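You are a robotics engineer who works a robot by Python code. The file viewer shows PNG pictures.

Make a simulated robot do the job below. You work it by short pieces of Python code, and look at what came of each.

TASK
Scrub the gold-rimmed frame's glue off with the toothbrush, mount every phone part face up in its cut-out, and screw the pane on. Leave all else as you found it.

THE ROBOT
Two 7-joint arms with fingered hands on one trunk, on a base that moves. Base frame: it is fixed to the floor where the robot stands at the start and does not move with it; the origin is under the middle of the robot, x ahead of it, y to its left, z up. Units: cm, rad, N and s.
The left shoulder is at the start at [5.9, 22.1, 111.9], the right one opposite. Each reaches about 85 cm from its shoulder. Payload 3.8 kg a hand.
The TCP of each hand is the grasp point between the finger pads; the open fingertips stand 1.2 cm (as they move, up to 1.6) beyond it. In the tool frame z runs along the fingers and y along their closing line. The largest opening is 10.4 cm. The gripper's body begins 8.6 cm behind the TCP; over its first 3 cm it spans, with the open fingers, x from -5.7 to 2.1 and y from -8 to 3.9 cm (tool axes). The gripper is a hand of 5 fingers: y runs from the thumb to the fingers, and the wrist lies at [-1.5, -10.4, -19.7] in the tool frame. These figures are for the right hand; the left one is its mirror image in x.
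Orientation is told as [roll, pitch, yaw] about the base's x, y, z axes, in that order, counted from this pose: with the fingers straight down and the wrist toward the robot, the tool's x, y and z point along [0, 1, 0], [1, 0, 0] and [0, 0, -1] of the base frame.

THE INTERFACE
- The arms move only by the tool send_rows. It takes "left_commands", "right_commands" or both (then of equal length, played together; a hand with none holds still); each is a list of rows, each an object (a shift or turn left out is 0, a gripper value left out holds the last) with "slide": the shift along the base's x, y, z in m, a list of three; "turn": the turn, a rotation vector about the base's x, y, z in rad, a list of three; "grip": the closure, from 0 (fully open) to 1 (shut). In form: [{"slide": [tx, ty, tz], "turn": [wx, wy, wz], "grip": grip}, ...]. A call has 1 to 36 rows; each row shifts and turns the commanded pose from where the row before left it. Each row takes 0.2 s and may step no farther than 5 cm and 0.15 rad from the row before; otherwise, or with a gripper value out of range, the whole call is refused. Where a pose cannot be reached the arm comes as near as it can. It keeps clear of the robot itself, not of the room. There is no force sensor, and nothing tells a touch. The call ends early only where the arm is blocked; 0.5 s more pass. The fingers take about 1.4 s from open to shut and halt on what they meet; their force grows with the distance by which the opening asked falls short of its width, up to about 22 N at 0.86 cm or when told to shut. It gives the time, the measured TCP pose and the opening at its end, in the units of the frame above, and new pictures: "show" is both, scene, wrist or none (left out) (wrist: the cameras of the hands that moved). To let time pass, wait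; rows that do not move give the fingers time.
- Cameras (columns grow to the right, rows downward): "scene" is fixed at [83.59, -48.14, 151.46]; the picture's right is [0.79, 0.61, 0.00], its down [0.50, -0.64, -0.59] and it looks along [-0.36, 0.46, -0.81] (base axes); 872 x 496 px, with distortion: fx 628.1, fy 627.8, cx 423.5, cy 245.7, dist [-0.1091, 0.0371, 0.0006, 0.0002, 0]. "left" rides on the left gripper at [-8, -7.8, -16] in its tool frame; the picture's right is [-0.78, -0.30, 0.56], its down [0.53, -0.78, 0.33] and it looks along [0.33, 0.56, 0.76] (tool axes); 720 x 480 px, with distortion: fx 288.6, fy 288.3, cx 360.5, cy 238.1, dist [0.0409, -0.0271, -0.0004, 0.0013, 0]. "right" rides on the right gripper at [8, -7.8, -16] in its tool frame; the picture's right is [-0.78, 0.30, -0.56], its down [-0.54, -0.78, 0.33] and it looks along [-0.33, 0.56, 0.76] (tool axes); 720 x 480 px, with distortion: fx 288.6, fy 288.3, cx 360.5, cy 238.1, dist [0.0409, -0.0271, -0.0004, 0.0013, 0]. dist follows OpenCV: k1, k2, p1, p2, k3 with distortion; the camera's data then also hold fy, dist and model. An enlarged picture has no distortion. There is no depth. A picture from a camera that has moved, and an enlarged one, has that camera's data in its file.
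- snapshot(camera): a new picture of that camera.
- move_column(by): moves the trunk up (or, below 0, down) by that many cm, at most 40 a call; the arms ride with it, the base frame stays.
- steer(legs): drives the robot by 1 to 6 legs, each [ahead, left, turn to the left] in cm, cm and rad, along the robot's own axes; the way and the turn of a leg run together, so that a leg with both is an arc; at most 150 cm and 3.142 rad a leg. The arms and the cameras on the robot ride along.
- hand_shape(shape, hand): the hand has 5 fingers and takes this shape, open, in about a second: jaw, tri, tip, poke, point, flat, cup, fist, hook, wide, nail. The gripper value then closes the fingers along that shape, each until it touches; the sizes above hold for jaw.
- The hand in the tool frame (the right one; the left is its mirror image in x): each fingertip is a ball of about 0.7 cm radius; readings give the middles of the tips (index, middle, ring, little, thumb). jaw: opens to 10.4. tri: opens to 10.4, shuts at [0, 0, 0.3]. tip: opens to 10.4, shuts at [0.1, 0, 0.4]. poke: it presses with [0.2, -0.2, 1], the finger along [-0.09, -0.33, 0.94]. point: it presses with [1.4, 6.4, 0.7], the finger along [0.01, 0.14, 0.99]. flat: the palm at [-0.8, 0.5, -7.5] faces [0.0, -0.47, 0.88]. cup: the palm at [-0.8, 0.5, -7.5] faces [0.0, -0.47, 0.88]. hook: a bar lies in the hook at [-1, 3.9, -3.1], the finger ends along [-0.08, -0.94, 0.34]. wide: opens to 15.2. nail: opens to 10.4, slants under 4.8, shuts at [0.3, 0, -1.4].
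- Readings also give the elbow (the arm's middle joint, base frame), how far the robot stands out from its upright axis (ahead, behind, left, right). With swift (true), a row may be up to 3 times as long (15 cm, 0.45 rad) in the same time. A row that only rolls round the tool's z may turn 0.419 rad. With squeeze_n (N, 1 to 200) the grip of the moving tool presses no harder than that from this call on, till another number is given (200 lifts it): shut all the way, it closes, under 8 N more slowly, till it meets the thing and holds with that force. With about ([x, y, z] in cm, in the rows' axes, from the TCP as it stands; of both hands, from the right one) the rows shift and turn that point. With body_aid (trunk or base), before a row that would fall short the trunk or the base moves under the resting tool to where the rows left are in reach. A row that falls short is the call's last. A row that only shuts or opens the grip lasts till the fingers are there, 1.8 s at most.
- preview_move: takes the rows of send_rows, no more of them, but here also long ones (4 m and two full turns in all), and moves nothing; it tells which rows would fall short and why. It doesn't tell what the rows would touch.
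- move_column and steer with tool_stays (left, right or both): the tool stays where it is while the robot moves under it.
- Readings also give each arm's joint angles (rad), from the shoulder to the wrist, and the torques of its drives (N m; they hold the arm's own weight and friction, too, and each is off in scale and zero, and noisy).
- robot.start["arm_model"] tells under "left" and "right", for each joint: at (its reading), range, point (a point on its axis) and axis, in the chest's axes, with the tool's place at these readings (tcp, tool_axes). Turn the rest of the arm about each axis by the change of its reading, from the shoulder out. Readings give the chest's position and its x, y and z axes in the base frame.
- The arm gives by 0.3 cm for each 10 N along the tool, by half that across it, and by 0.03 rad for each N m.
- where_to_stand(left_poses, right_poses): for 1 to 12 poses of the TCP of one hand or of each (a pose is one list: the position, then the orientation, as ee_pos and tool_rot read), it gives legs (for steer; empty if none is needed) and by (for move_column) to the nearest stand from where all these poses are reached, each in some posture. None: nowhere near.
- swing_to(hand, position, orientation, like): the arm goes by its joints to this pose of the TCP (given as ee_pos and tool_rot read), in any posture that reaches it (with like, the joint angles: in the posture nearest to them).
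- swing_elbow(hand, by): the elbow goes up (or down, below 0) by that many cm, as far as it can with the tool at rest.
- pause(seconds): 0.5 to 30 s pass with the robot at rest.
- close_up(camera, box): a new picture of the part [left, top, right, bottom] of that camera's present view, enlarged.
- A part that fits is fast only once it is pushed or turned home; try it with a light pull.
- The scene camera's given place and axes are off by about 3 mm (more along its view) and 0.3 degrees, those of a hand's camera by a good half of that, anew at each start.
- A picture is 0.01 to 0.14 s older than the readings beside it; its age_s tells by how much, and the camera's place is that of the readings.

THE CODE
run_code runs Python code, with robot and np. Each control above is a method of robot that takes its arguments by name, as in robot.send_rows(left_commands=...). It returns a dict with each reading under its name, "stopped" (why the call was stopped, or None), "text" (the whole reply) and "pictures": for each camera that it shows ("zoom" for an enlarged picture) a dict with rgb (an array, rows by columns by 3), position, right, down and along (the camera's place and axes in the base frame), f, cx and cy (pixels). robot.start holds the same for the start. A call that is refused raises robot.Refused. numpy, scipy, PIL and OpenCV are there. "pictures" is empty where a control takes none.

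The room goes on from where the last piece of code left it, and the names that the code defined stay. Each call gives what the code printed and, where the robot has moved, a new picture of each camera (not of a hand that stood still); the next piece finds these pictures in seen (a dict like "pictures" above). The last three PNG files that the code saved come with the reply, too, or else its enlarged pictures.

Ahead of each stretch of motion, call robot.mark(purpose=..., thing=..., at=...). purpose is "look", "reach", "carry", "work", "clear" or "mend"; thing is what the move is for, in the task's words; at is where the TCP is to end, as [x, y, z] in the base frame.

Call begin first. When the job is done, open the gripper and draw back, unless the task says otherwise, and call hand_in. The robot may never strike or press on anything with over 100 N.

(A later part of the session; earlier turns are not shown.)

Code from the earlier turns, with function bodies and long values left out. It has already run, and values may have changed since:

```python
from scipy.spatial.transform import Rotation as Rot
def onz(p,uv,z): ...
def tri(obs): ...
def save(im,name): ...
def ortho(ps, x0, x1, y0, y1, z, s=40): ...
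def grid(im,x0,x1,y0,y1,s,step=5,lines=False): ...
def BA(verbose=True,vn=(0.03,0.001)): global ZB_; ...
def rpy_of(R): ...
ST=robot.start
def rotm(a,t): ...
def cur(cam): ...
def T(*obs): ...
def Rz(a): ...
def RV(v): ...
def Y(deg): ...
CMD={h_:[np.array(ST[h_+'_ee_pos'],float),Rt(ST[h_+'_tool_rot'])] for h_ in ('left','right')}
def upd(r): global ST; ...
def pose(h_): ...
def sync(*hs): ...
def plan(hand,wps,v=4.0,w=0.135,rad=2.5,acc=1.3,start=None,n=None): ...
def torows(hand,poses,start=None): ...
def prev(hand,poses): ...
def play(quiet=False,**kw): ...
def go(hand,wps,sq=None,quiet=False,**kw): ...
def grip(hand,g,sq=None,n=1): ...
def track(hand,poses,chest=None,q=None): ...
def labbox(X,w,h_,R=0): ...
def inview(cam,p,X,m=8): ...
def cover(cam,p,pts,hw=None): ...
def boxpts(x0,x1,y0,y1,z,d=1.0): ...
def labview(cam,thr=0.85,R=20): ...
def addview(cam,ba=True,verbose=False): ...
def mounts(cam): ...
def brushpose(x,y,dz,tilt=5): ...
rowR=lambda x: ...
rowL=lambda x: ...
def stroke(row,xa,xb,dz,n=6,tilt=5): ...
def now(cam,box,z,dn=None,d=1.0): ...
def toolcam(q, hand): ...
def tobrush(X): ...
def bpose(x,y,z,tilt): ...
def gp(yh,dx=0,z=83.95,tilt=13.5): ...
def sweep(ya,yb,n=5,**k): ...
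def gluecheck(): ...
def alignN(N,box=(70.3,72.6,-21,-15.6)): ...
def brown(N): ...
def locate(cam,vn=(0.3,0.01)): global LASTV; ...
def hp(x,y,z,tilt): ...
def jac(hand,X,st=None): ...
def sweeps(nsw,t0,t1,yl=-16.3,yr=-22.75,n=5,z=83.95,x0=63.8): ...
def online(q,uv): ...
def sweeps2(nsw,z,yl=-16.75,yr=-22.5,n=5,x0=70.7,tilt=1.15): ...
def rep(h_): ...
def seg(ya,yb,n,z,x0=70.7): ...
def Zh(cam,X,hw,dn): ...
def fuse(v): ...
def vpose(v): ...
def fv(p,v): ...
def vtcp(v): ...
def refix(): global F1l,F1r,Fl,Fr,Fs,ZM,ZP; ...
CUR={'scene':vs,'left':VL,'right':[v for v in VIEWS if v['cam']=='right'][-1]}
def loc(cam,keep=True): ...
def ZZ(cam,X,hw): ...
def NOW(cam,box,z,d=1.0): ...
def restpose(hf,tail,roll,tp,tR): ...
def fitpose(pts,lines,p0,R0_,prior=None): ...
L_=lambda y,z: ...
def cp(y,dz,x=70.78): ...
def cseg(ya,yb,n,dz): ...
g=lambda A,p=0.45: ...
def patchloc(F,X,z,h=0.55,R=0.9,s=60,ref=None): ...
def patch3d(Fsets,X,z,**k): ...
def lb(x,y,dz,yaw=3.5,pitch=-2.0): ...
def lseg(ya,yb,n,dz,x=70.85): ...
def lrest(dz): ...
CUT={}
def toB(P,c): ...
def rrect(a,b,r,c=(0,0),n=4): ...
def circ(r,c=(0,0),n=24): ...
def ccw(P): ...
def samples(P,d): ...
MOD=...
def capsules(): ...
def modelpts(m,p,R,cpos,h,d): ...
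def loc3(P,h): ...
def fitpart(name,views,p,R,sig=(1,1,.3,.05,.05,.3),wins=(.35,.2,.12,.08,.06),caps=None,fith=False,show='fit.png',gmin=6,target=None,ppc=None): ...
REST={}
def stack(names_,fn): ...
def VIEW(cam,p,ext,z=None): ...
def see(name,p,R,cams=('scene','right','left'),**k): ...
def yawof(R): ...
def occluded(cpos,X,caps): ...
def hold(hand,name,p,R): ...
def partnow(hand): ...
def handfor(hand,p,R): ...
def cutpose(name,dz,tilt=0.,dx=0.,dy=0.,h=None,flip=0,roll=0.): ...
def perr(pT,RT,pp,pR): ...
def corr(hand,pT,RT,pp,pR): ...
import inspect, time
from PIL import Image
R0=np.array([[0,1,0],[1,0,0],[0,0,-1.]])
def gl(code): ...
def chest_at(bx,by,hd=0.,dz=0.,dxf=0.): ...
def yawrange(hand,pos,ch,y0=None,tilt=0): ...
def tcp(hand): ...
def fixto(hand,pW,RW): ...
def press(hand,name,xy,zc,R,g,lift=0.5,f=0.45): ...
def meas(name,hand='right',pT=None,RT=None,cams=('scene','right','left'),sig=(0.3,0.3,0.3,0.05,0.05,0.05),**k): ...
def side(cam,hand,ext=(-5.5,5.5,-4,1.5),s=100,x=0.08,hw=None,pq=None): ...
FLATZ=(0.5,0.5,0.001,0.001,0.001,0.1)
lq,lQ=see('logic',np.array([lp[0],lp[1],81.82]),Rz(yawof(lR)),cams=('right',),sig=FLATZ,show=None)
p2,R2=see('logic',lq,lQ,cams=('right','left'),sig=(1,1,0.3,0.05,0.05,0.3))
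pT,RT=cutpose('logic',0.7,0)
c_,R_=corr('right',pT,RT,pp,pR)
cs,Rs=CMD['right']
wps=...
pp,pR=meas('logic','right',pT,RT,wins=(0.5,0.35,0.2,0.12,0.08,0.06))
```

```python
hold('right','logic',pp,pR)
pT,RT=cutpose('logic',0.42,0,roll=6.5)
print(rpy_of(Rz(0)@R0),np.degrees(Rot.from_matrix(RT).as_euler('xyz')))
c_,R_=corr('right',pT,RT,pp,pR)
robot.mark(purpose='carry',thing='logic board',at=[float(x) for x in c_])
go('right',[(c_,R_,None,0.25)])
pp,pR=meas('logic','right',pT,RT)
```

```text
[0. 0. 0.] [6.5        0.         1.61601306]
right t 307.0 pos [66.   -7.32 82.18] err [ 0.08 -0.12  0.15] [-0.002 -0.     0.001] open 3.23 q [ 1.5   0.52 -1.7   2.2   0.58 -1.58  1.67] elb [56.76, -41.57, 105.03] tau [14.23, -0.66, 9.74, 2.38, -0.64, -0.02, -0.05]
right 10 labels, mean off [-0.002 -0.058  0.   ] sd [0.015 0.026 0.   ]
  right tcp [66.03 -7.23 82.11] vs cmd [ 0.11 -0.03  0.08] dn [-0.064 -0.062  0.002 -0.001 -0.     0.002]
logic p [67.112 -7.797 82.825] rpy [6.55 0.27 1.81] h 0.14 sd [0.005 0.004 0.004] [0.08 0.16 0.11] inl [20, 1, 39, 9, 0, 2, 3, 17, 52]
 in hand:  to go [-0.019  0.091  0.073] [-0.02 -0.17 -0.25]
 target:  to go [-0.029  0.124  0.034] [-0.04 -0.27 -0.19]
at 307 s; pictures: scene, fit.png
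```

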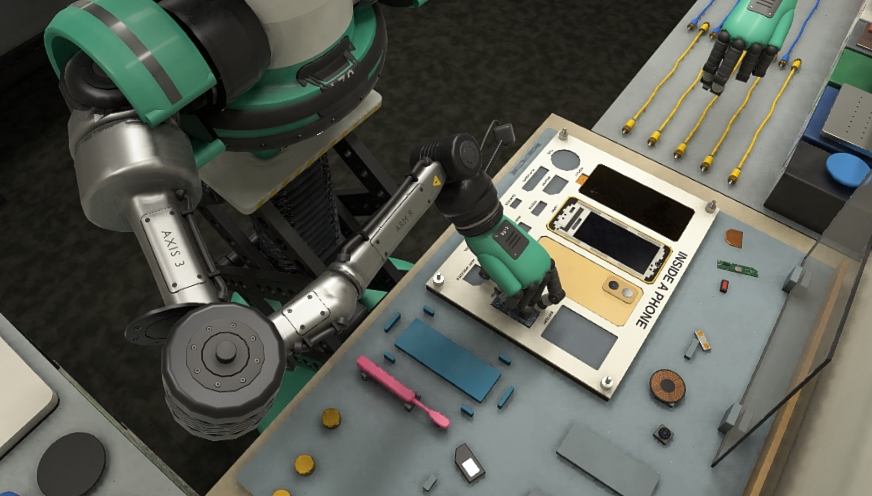

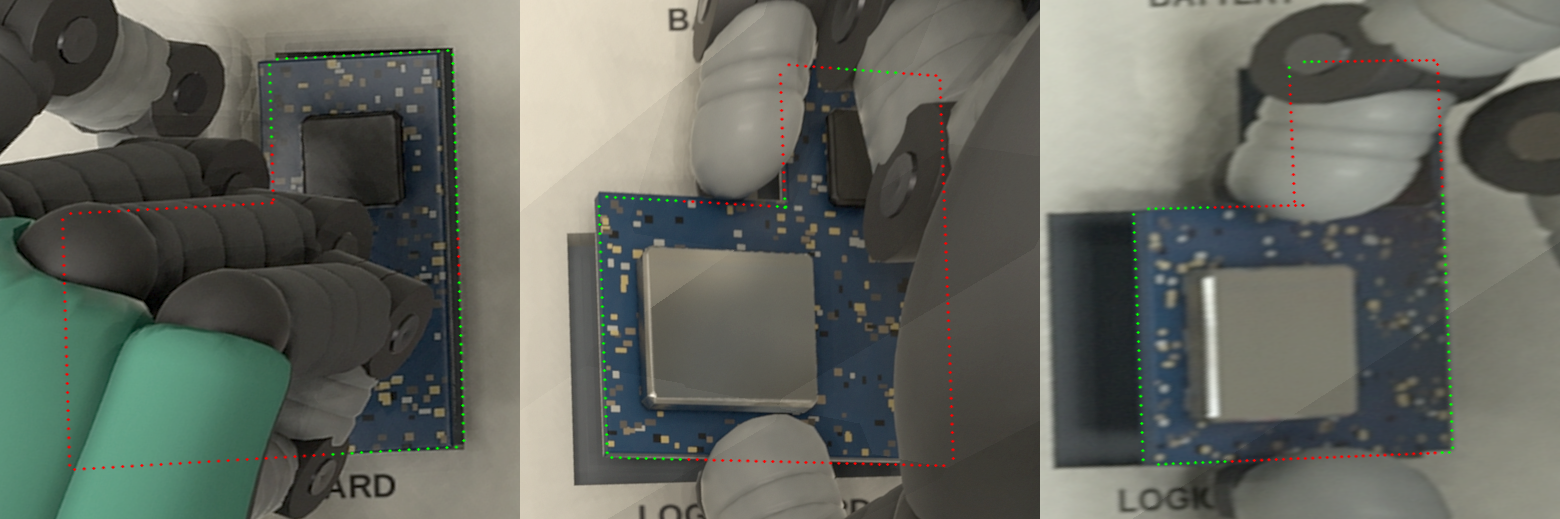

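```python
NW=dict(wins=(0.06,0.05,0.04),sig=(0.05,0.05,0.05,0.01,0.01,0.01))
pn,Rn=partnow('right')
pp,pR=see('logic',pn,Rn,show='a.png',**NW)
e,ea=perr(pT,RT,pp,pR)
if np.abs(e[:2]).max()<0.08:
    pT,RT=cutpose('logic',0.02,0,roll=6.5)
    c_,R_=corr('right',pT,RT,pp,pR)
    go('right',[(c_,R_,None,0.2)])
    pp,pR=meas('logic','right',pT,RT,**NW)
```

```text
logic p [67.078 -7.696 82.897] rpy [6.64 0.22 1.49] h 0.14 sd [0.005 0.004 0.005] [0.08 0.16 0.09] inl [11, 3, 38, 19, 2, 16, 4, 17, 59]
  to go [ 0.003  0.023 -0.037] [-0.13 -0.23  0.13]
right t 307.8 pos [65.92 -7.23 81.64] err [-0.01 -0.05  0.05] [ 0.     0.004 -0.001] open 3.23 q [ 1.49  0.52 -1.71  2.2   0.56 -1.58  1.67] elb [56.65, -41.49, 104.98] tau [13.45, -1.18, 10.03, 2.2, -0.5, -0.09, -0.03]
right 10 labels, mean off [-0.052 -0.049  0.   ] sd [0.013 0.003 0.   ]
  right tcp [65.98 -7.2  81.66] vs cmd [ 0.05 -0.02  0.07] dn [-0.004 -0.068  0.018  0.    -0.     0.   ]
logic p [67.028 -7.64  82.489] rpy [5.64 0.04 1.65] h 0.14 sd [0.004 0.004 0.005] [0.11 0.17 0.1 ] inl [17, 7, 46, 13, 3, 18, 6, 14, 55]
 in hand:  to go [ 0.005 -0.034 -0.041] [0.86 0.1  0.01]
 target:  to go [ 0.051 -0.035 -0.03 ] [ 0.86 -0.02 -0.03]
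at 308 s; pictures: scene, right, a.png, fit.png
```

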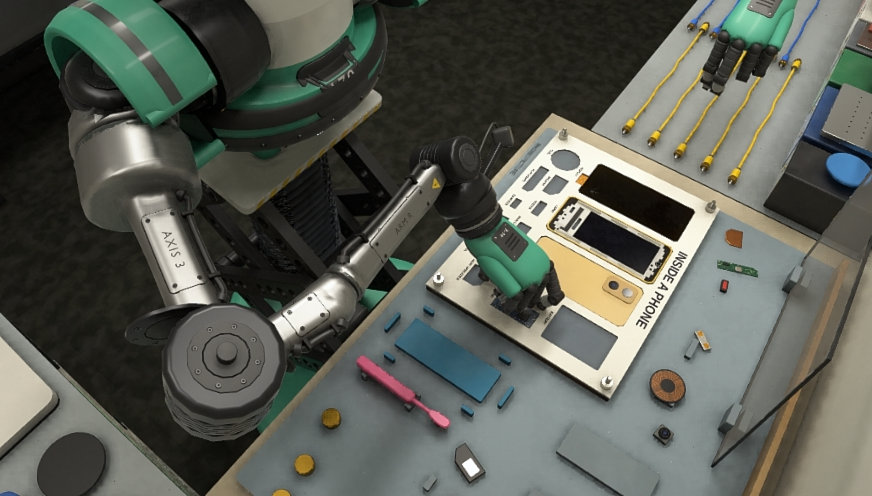

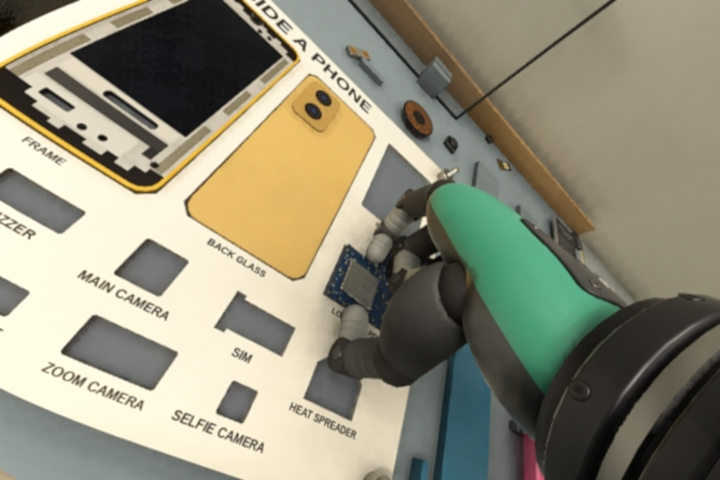

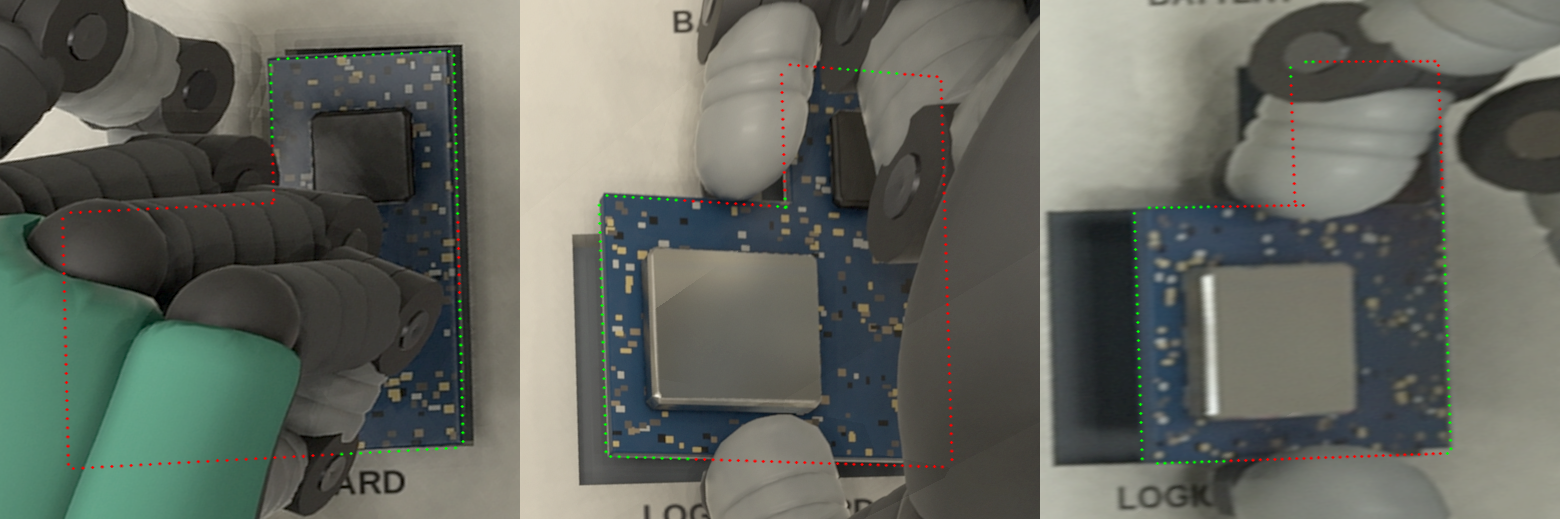

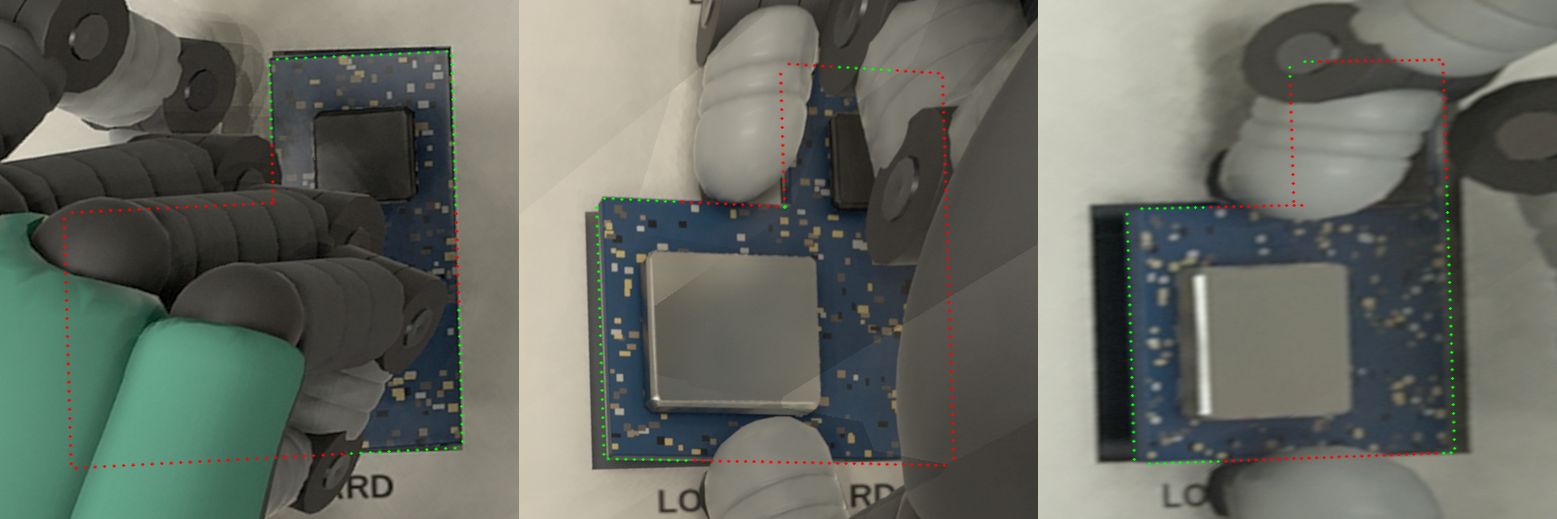

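```python
robot.mark(purpose='clear',thing='logic board',at=[float(x) for x in CMD['right'][0]])
grip('right',0.62,sq=5)
loc('right')
pS,RS=cutpose('logic',-0.3,0)
pp,pR=see('logic',pS,RS,sig=(0.1,0.1,0.1,0.02,0.02,0.02),wins=(0.1,0.06,0.05))
e,ea=perr(pS,RS,pp,pR)
def shot(name,cams=('scene','right','left'),m=1.2,z=None,s=None,fn='a.png'):
    c0=CUT[name]['c']; sz=CUT[name]['size']; z=z or ZB_
    bx=(c0[0]-sz[0]/2-m,c0[0]+sz[0]/2+m,c0[1]-sz[1]/2-m,c0[1]+sz[1]/2+m)
    s=s or min(520/(bx[3]-bx[2]),700/(bx[1]-bx[0]),130)
    out=[]
    for cam in cams:
        try: out.append(ortho(NOW(cam,bx,z),*bx,z,s=s))
        except Exception as ex: print(cam,'no view')
    save(np.hstack(out),fn)
shot('logic')
```

```text
right t 308.8 pos [65.92 -7.22 81.66] err [-0.01 -0.04  0.07] [0.001 0.003 0.   ] open 3.88 q [ 1.49  0.52 -1.71  2.2   0.56 -1.58  1.67] elb [56.65, -41.49, 104.98] tau [13.62, -0.63, 9.88, 2.27, -0.54, -0.13, -0.01]
tips [[0.15, 2.67, -1.35], [-0.76, -0.19, -5.71], [-2.47, -0.62, -6.27], [-3.71, -0.63, -6.84], [0.11, -2.69, -1.46]]
right 10 labels, mean off [-0.054 -0.058  0.   ] sd [0.015 0.004 0.   ]
  right tcp [65.98 -7.18 81.67] vs cmd [ 0.05 -0.    0.08] dn [-0.013 -0.078  0.027 -0.    -0.     0.   ]
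logic p [67.031 -7.602 82.319] rpy [ 2.61 -0.4   1.37] h 0.14 sd [0.004 0.004 0.005] [0.13 0.18 0.08] inl [16, 6, 36, 1, 23, 1, 21, 2, 21, 49]
  to go [ 0.047 -0.057 -0.179] [-2.62  0.33  0.23]
at 309 s; pictures: scene, right, fit.png, a.png
```

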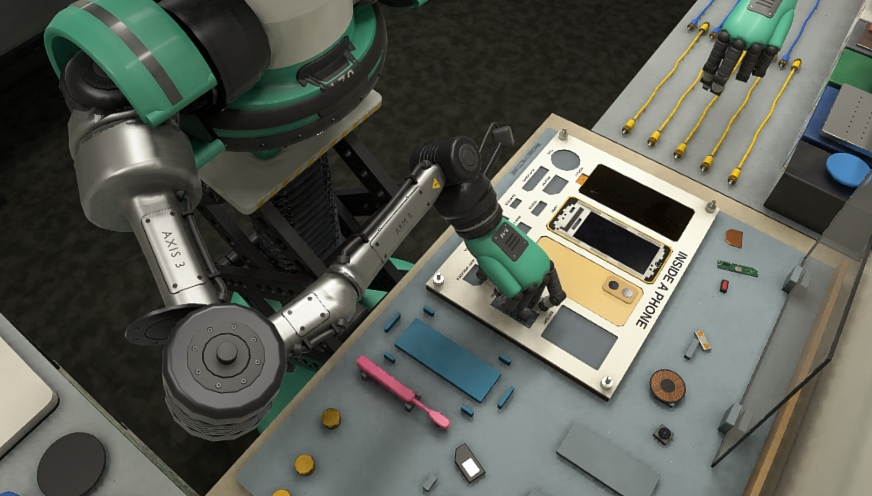

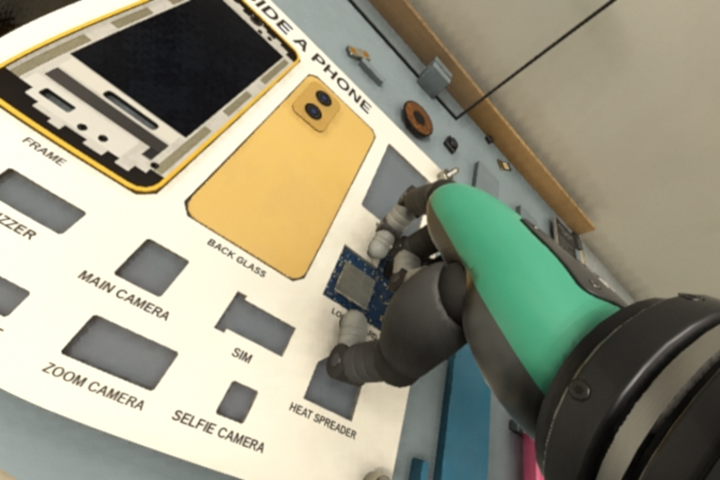

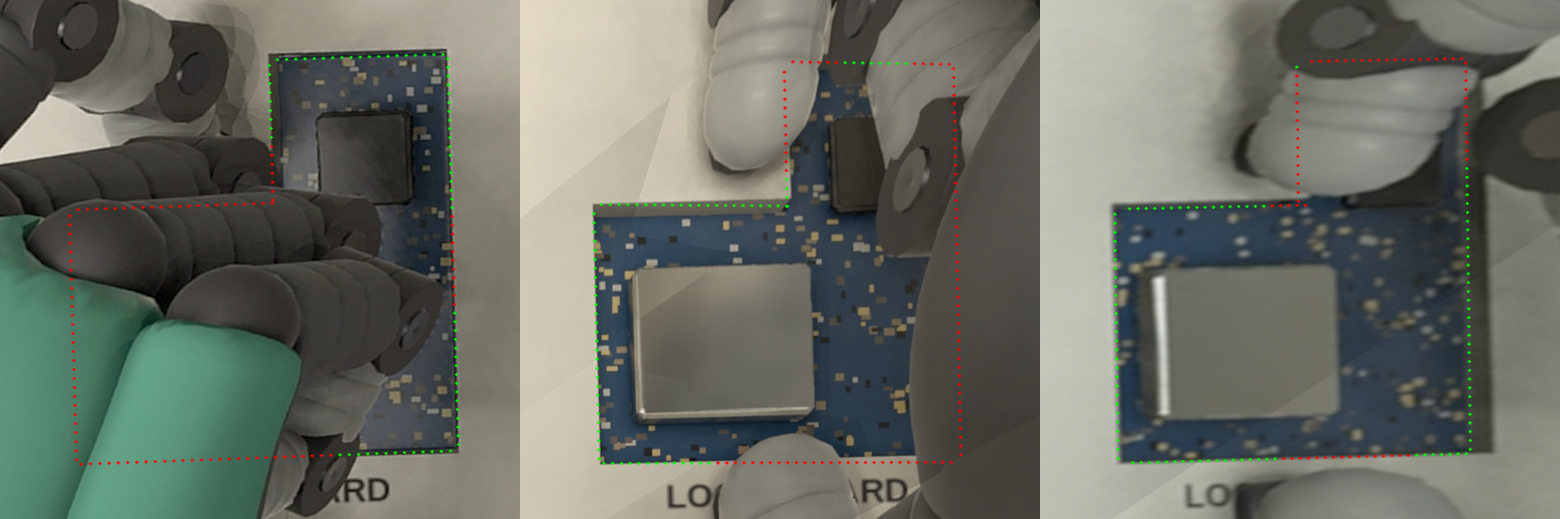

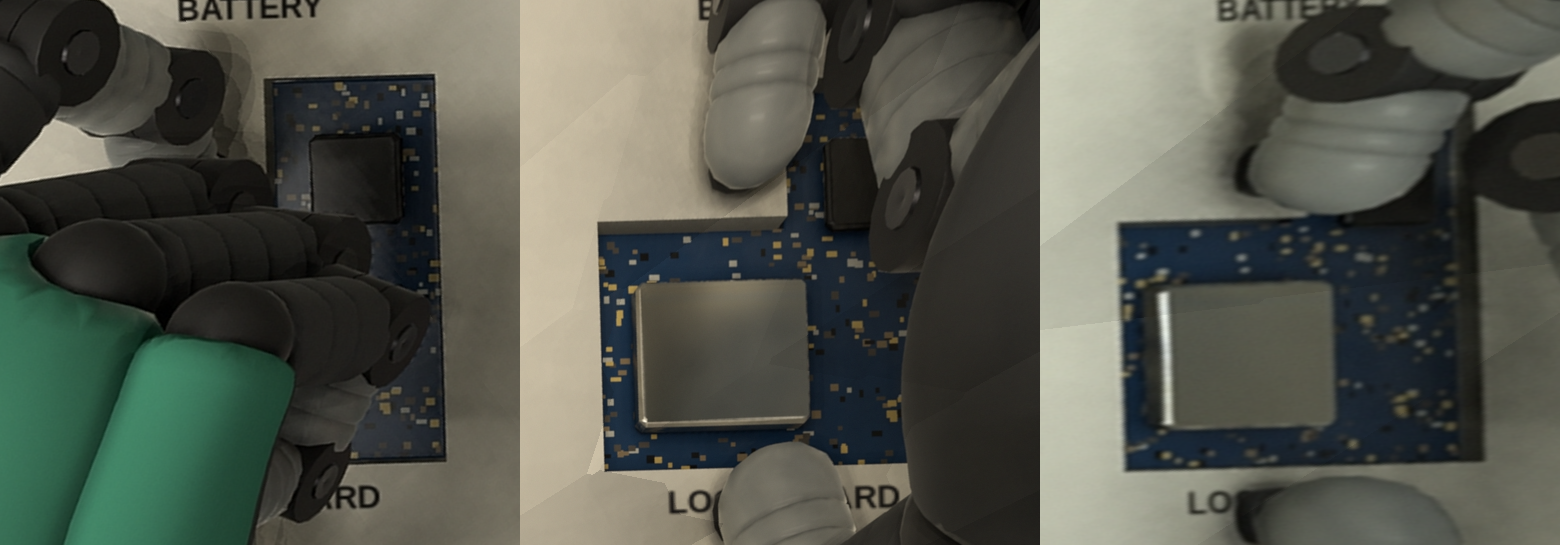

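```python
V={}
for cam in ['scene','left','right']:
    V[cam]=VIEW(cam,None,None) if False else None
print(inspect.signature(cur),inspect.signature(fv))
def full(cam):
    return fv(robot.snapshot(camera=cam)['pictures'][cam],CUR[cam])
def zm(cam,box):
    return fv(robot.close_up(camera=cam,box=box)['pictures']['zoom'],CUR[cam])
za=zm('scene',[680,360,820,490]); zb=zm('scene',[750,190,872,320]); zc=zm('right',[400,20,560,140]); zd=zm('left',[70,50,290,230])
def tag(q,w=640):
    im=Image.fromarray(q['rgb']); return im
Image.fromarray(np.hstack([za['rgb'][:480],zb['rgb'][:480]])).save('a.png'); Image.fromarray(zc['rgb']).save('b.png'); Image.fromarray(zd['rgb']).save('c.png')
print(za['rgb'].shape,zb['rgb'].shape,zc['rgb'].shape,zd['rgb'].shape)
```

```text
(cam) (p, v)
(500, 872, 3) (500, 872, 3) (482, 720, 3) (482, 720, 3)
at 309 s; pictures: a.png, b.png, c.png
```

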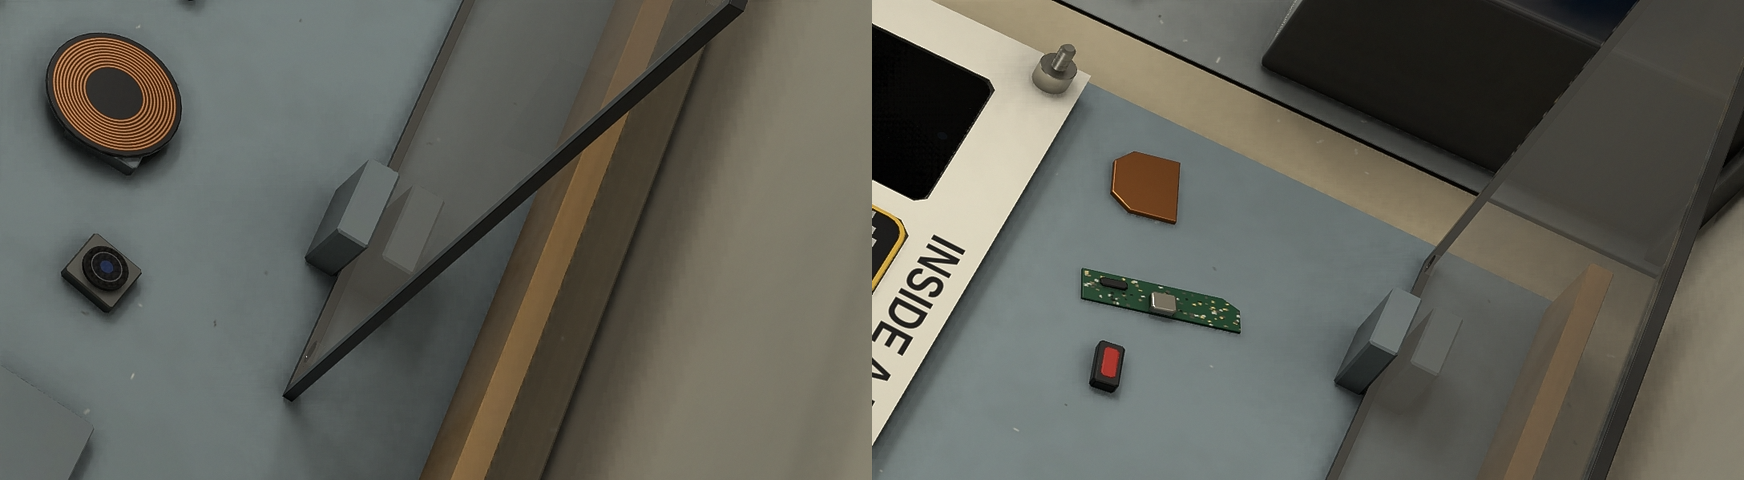

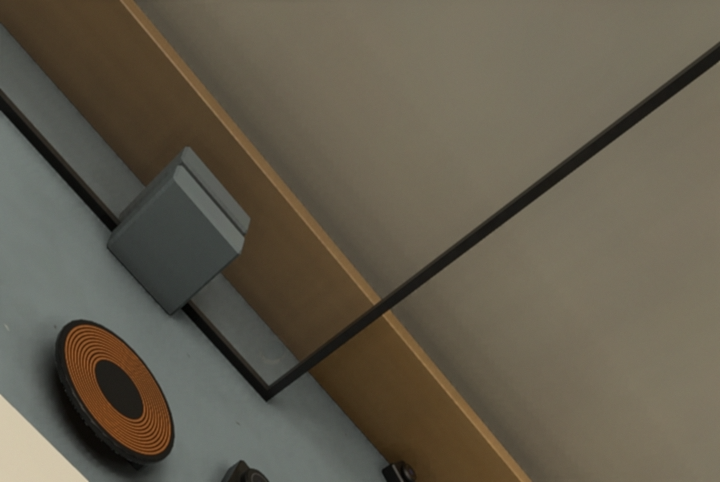

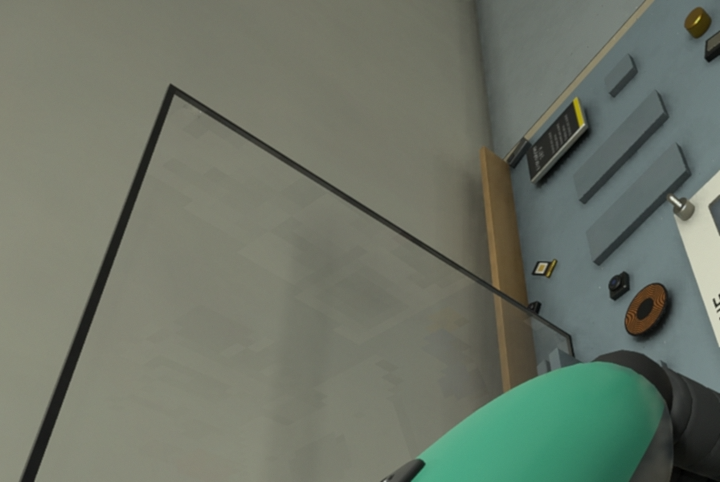

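```python
print('BR',tri([(za,(284,396)),(zc,(268,399))]))
print('TR',tri([(za,(731,2)),(zd,(170,84))]))
print('BL',onz(zb,(547,277),81.02), onz(za,(284,396),81.02))
print('block near top corners',tri([(za,(336,232)),(zc,(238,254))]),tri([(za,(369,160)),(zc,(173,172))]), 'foot',onz(za,(306,258),81.02),onz(zc,(170,316),81.02),onz(zc,(107,243),81.02))
print('left block',onz(zb,(463,380),81.02))
print('rail foot',onz(za,(420,478),81.02),onz(za,(522,225),81.02),onz(zc,(385,462),81.02),onz(zb,(607,478),81.02))
```

```text
BR (array([ 96.14586756, -11.93821435,  81.09856607]), [0.02602404619714602, 0.026024046197140566])
TR (array([ 95.41537164, -11.86847444, 107.97070664]), [0.011092285098224984, 0.011092285098216317])
BL [[95.184452   23.19535749 81.02      ]] [[ 96.14660511 -11.9243236   81.02      ]]
block near top corners (array([94.95282086, -7.43947714, 83.67567703]), [0.040290758843504706, 0.040290758843504894]) (array([94.88803815, -4.47663689, 83.73840973]), [0.12269923905238972, 0.12269923905239272]) foot [[94.96748117 -7.32542942 81.02      ]] [[95.02141837 -7.44118787 81.02      ]] [[95.13803097 -4.49655804 81.02      ]]
left block [[94.28087805 16.74098257 81.02      ]]
rail foot [[100.36937702 -11.71014928  81.02      ]] [[100.04960243  -1.95702316  81.02      ]] [[100.3614614 -17.9454322  81.02     ]] [[99.66197455 15.8090785  81.02      ]]
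at 309 s; pictures: none, as the robot has not moved
```

```python
def gof(op): return float(np.clip(1-op/10.4,0,1))
def Ht(yaw,tilt=0.,pitch=0.):
    """hand down at yaw; tilt: about the pinch axis, wrist toward tool +x; pitch: about tool x, wrist toward the thumb side"""
    return Y(yaw)@RV([0,np.radians(-tilt),0])@RV([np.radians(-pitch),0,0])
print(Ht(90,15)@np.array([-1.5,-10.4,-19.7]), Ht(0,0,15)@np.array([-1.5,-10.4,-19.7]))
cs,Rs=CMD['right']
robot.mark(purpose='work',thing='logic board',at=[66.0,-7.0,81.7])
go('right',[(cs+[0,0,0.65],Rs,0.63,0.5),(cs+[0.05,0.1,0.55],Rs,0.94,0.1),(cs+[0.05,0.1,-0.3],Rs,0.94,0.35)],rad=0.1,sq=200)
print(ST['right_fingertips'])
mp,mR=REST['main']; print(mp,np.degrees(yawof(mR)),MOD['main']['hfit'])
Rg=Ht(90+np.degrees(yawof(mR)),15)
tg=np.array([mp[0],mp[1],81.02+0.1])-Rg@np.array([0.12,-0.05,-0.58])
print(tg)
wps=[(cs+[0.5,0,4.0],Rs,None,2.0),(tg+[-2.5,-0.5,6.0],Rg,gof(2.5),3.5),(tg+[0,0,1.9],Rg,gof(2.5),1.2)]
print(prev('right',plan('right',wps)))
```

```text
[ -3.64984645 -10.4         19.41696735] [-15.14436378  -1.5         16.33702071]
right t 311.3 pos [66.14 -7.13 81.64] err [ 0.16 -0.05  0.35] [ 0.004  0.001 -0.001] open 0.69 q [ 1.5   0.51 -1.72  2.2   0.57 -1.57  1.68] elb [56.85, -41.49, 105.08] tau [11.41, -0.85, 6.9, 1.6, -0.13, 0.29, -0.04]
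[[0.3, 1.0, -1.41], [-0.91, -0.31, -4.8], [-2.44, -0.65, -5.52], [-3.67, -0.76, -6.2], [0.22, -1.04, -1.53]]
[ 89.95724741 -11.9645307   81.51578034] -8.45933888970144 0.49904907661014747
[ 90.2277347  -11.95420911  80.59082131]
every row is in reach
at 311 s; pictures: scene, right
```

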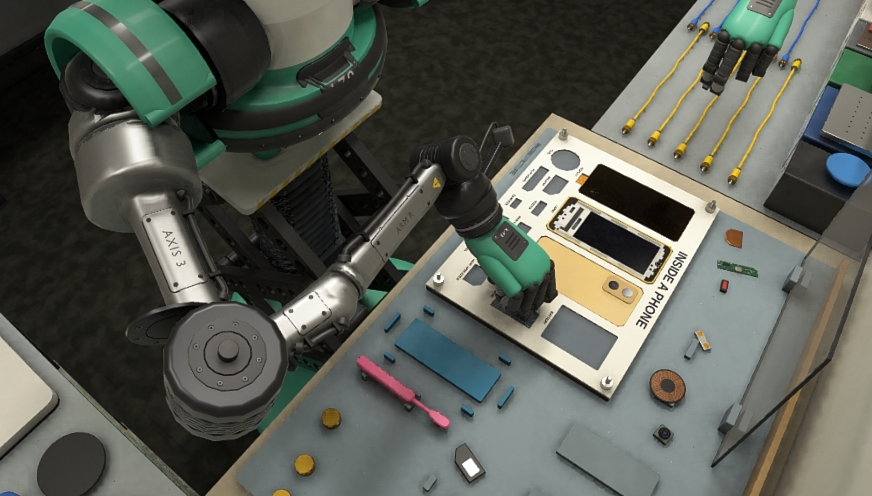

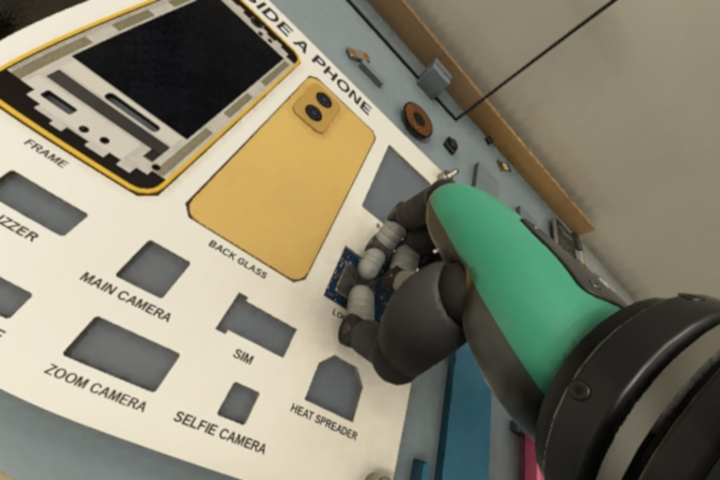

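```python
loc('right')
save(side('left','right',ext=(-9,9,-12,1),s=60,hw=11),'a.png')
im=ortho(NOW('scene',(78,102,-24,6),81.68),78,102,-24,6,81.68,s=36); save(grid(im,78,102,-24,6,36,step=2),'b.png')
```

```text
right 10 labels, mean off [0.053 0.059 0.   ] sd [0.052 0.016 0.   ]
  right tcp [66.   -7.1  81.69] vs cmd [ 0.02 -0.02  0.4 ] dn [-0.013  0.061 -0.036 -0.    -0.    -0.001]
at 311 s; pictures: a.png, b.png
```

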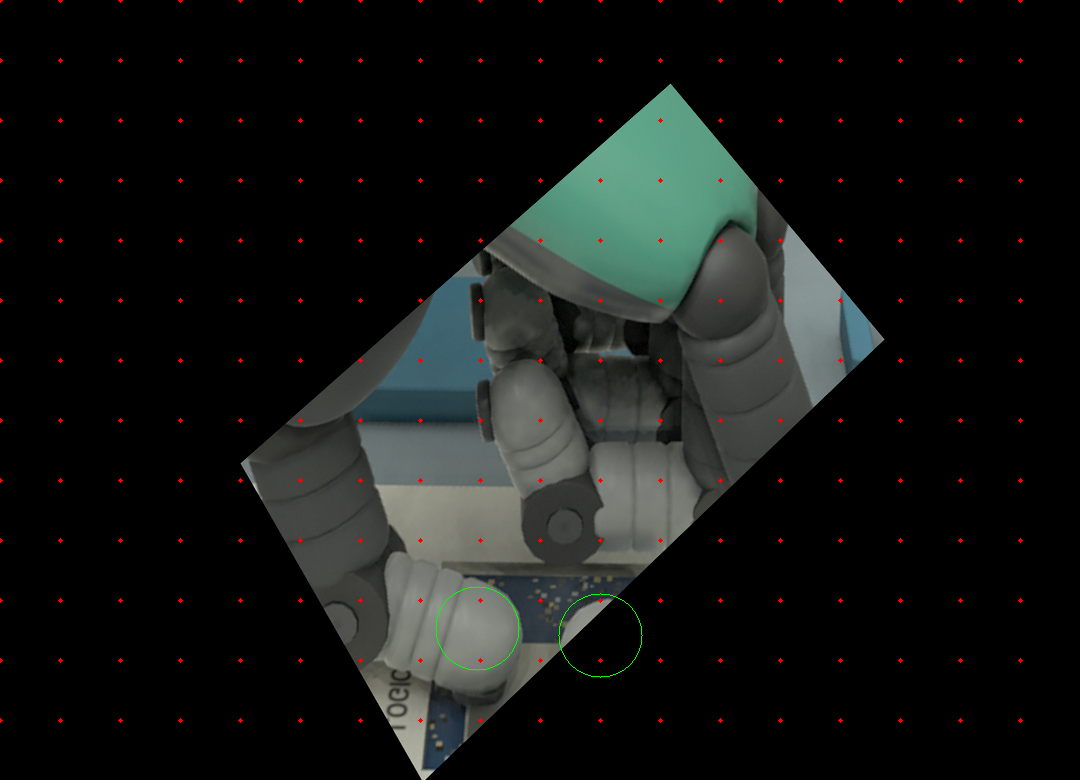

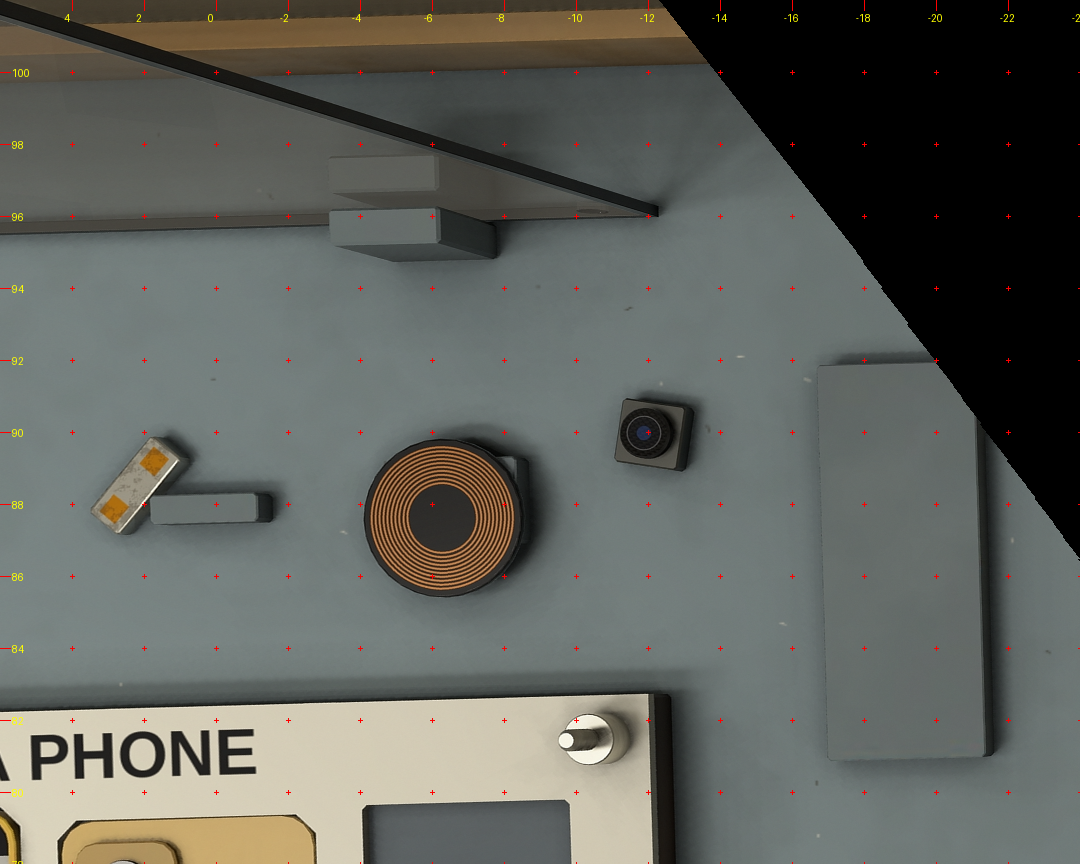

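```python
for n,yw in [('main',1.6),('zoom',1.6),('sim',1.6),('selfie',1.6),('buzzer',1.6),('earpiece',1.6),('speaker',91.6),('coil',60),('coil',90),('zoom',91.6),('selfie',91.6)]:
    c0=CUT[n]['c']
    ps=plan('right',[(CMD['right'][0]+[0,0,3],CMD['right'][1],None,4),(np.array([c0[0],c0[1],84.5]),Y(yw),None,4),(np.array([c0[0],c0[1],81.6]),Y(yw),None,4)])
    print(n,yw,prev('right',ps)[:260])
```

```text
main 1.6 every row is in reach
zoom 1.6 every row is in reach
sim 1.6 every row is in reach
selfie 1.6 every row is in reach
buzzer 1.6 every row is in reach
earpiece 1.6 every row is in reach
speaker 91.6 every row is in reach
coil 60 every row is in reach
coil 90 every row is in reach
zoom 91.6 every row is in reach
selfie 91.6 every row is in reach
at 311 s; pictures: scene
```

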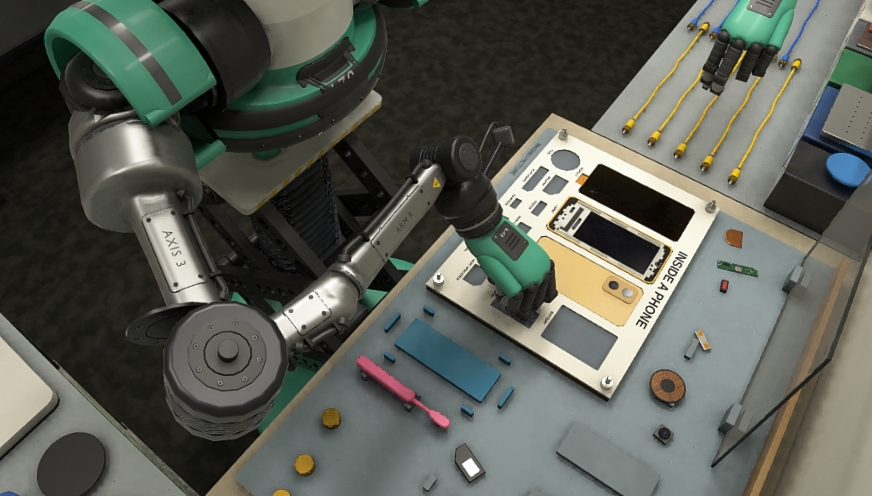

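```python
PIN={'right':np.array([0.18,-0.05,-0.6]),'left':np.array([-0.18,-0.05,-0.6])}
def pinch_tcp(hand,xy,R,zs=81.02): return np.array([xy[0],xy[1],zs])-R@PIN[hand]
Rg=Y(np.degrees(yawof(mR)))
tg=pinch_tcp('right',mp,Rg); print(tg)
cs,Rs=CMD['right']
wps=[(cs+[0.7,0,4.2],Rs,None,2.0),(tg+[-3.5,0,5.0],Rg,gof(2.15),4),(tg+[-0.6,0.1,1.3],Rg,gof(2.15),1.2)]
robot.mark(purpose='reach',thing='main camera',at=[float(x) for x in tg])
go('right',wps)
print(ST['right_fingertips'])
pt,Qt=loc('right'); print(pt-tg)
a,b=see('main',mp,mR,cams=('right','scene','left'),sig=FLATZ,wins=(0.2,0.12,0.08,0.06))
r=robot.snapshot(camera='left'); q=ZZ('left',np.array([93,-12.5,85]),7); Image.fromarray((q[0] if isinstance(q,list) else q)['rgb']).save('b.png')
```

```text
[ 89.98022409 -12.14992777  80.42      ]
right t 314.4 pos [ 89.5  -12.18  81.96] err [ 0.12 -0.13  0.24] [ 0.001 -0.003 -0.   ] open 2.13 q [ 1.53  0.38 -1.57  1.36  0.77 -1.22  1.29] elb [58.74, -37.72, 106.22] tau [19.52, -0.36, 10.58, 1.92, -0.56, 0.16, 0.06]
[[0.39, 1.77, -1.49], [-0.82, -0.4, -4.74], [-2.44, -0.65, -5.52], [-3.67, -0.76, -6.2], [0.17, -1.83, -1.52]]
right no labels
  right tcp [ 89.47 -12.2   81.9 ] vs cmd [ 0.09 -0.15  0.18] dn [0. 0. 0. 0. 0. 0.]
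[-0.5085593  -0.04981136  1.47793487]
main p [ 90.002 -12.026  81.515] rpy [ 0.   -0.03 -9.24] h 0.50 sd [0.005 0.005 0.001] [0.06 0.06 0.41] inl [1, 89, 32]
at 314 s; pictures: scene, right, fit.png, b.png
```

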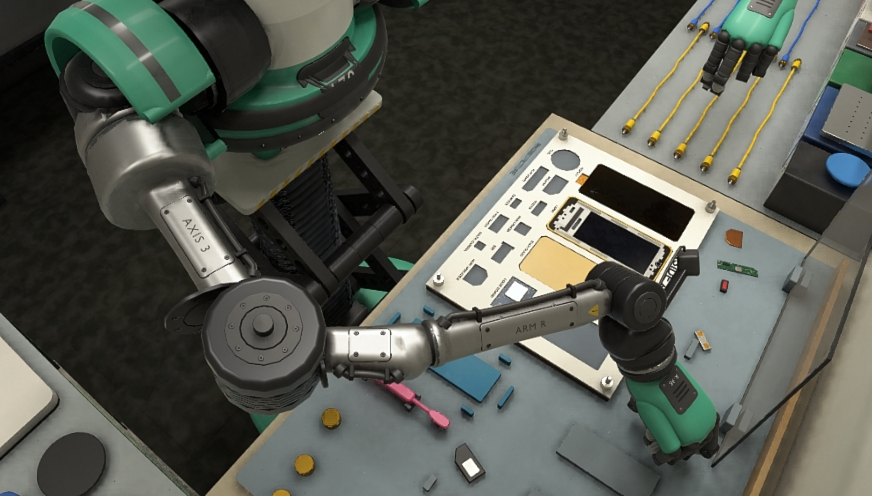

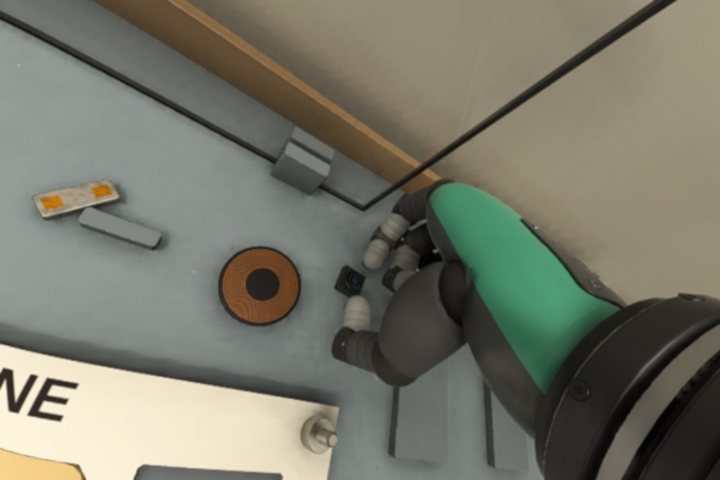

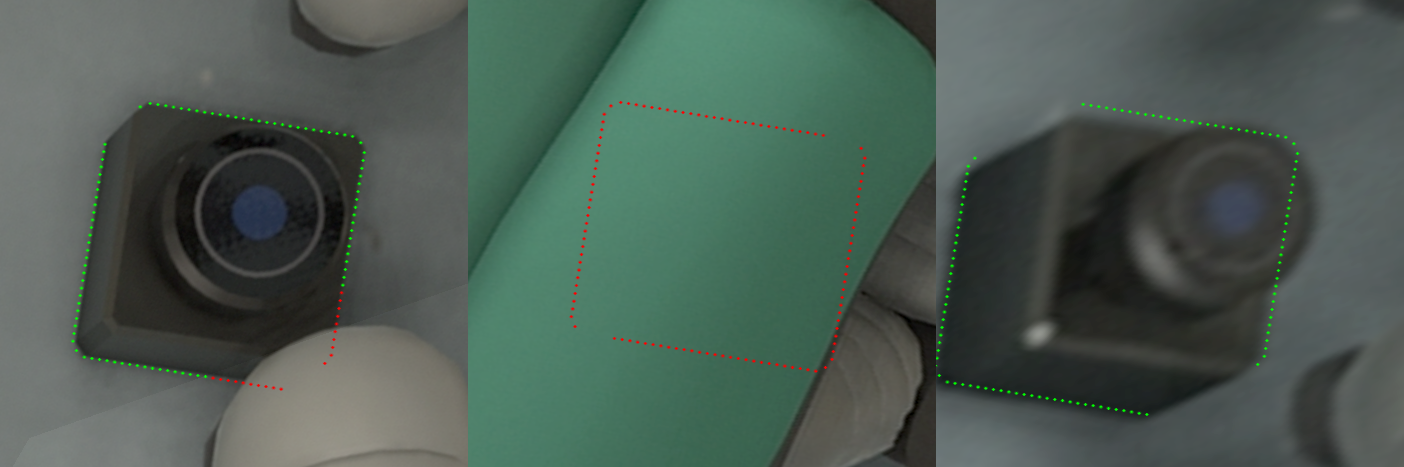

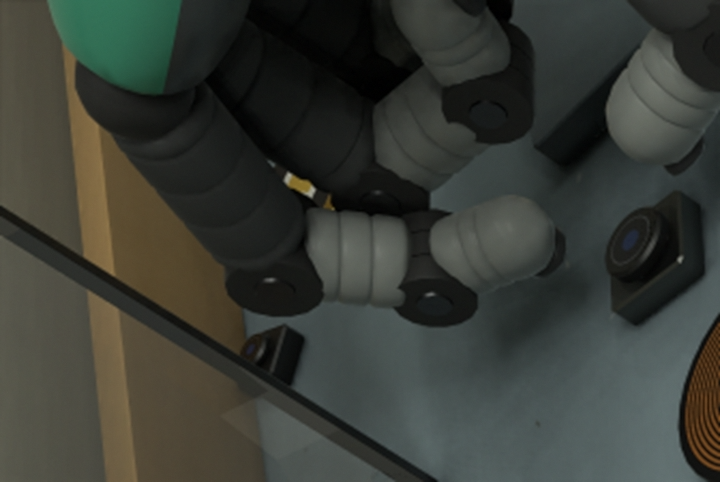

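```python
PIN['right']=np.array([0.24,-0.05,-0.6])
tg=pinch_tcp('right',a,Rg)
c_,R_=fixto('right',tg+[0,0,-0.1],Rg)
go('right',[(c_+[0,0,1.1],R_,None,0.5),(c_+[0,0,0.4],R_,None,0.6),(c_,R_,None,0.3)],rad=0.3)
print(ST['right_fingertips'])
grip('right',1.0,sq=5)
loc('right')
p2,R2=see('main',a,b,cams=('right','left'),sig=(0.3,0.3,0.05,0.02,0.02,0.1),wins=(0.3,0.2,0.12,0.08,0.06),show='a.png')
save(side('left','right'),'b.png')
```

```text
right t 315.8 pos [ 89.92 -12.33  80.28] err [-0.   -0.21  0.14] [-0.003 -0.     0.004] open 2.13 q [ 1.51  0.36 -1.58  1.31  0.76 -1.19  1.28] elb [58.75, -37.37, 105.35] tau [19.2, -1.12, 10.4, 1.32, -0.44, 0.47, -0.01]
[[0.39, 1.77, -1.49], [-0.82, -0.4, -4.74], [-2.44, -0.65, -5.52], [-3.67, -0.76, -6.2], [0.17, -1.83, -1.52]]
right t 316.7 pos [ 89.93 -12.33  80.26] err [ 0.01 -0.21  0.12] [-0.003 -0.     0.004] open 1.53 q [ 1.51  0.36 -1.58  1.31  0.76 -1.19  1.28] elb [58.75, -37.37, 105.35] tau [18.9, -0.66, 9.95, 1.88, -0.33, 0.33, 0.1]
tips [[0.28, 1.42, -1.42], [-0.96, -0.39, -4.99], [-2.53, -0.72, -5.7], [-3.6, -0.78, -6.31], [0.26, -1.46, -1.63]]
right no labels
  right tcp [ 89.87 -12.34  80.28] vs cmd [-0.06 -0.22  0.14] dn [0. 0. 0. 0. 0. 0.]
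main p [ 90.06  -12.05   81.449] rpy [-0.06 -0.23 -8.05] h 0.50 sd [0.018 0.011 0.013] [0.61 0.8  0.83] inl [40, 42]
at 317 s; pictures: scene, right, a.png, b.png
```

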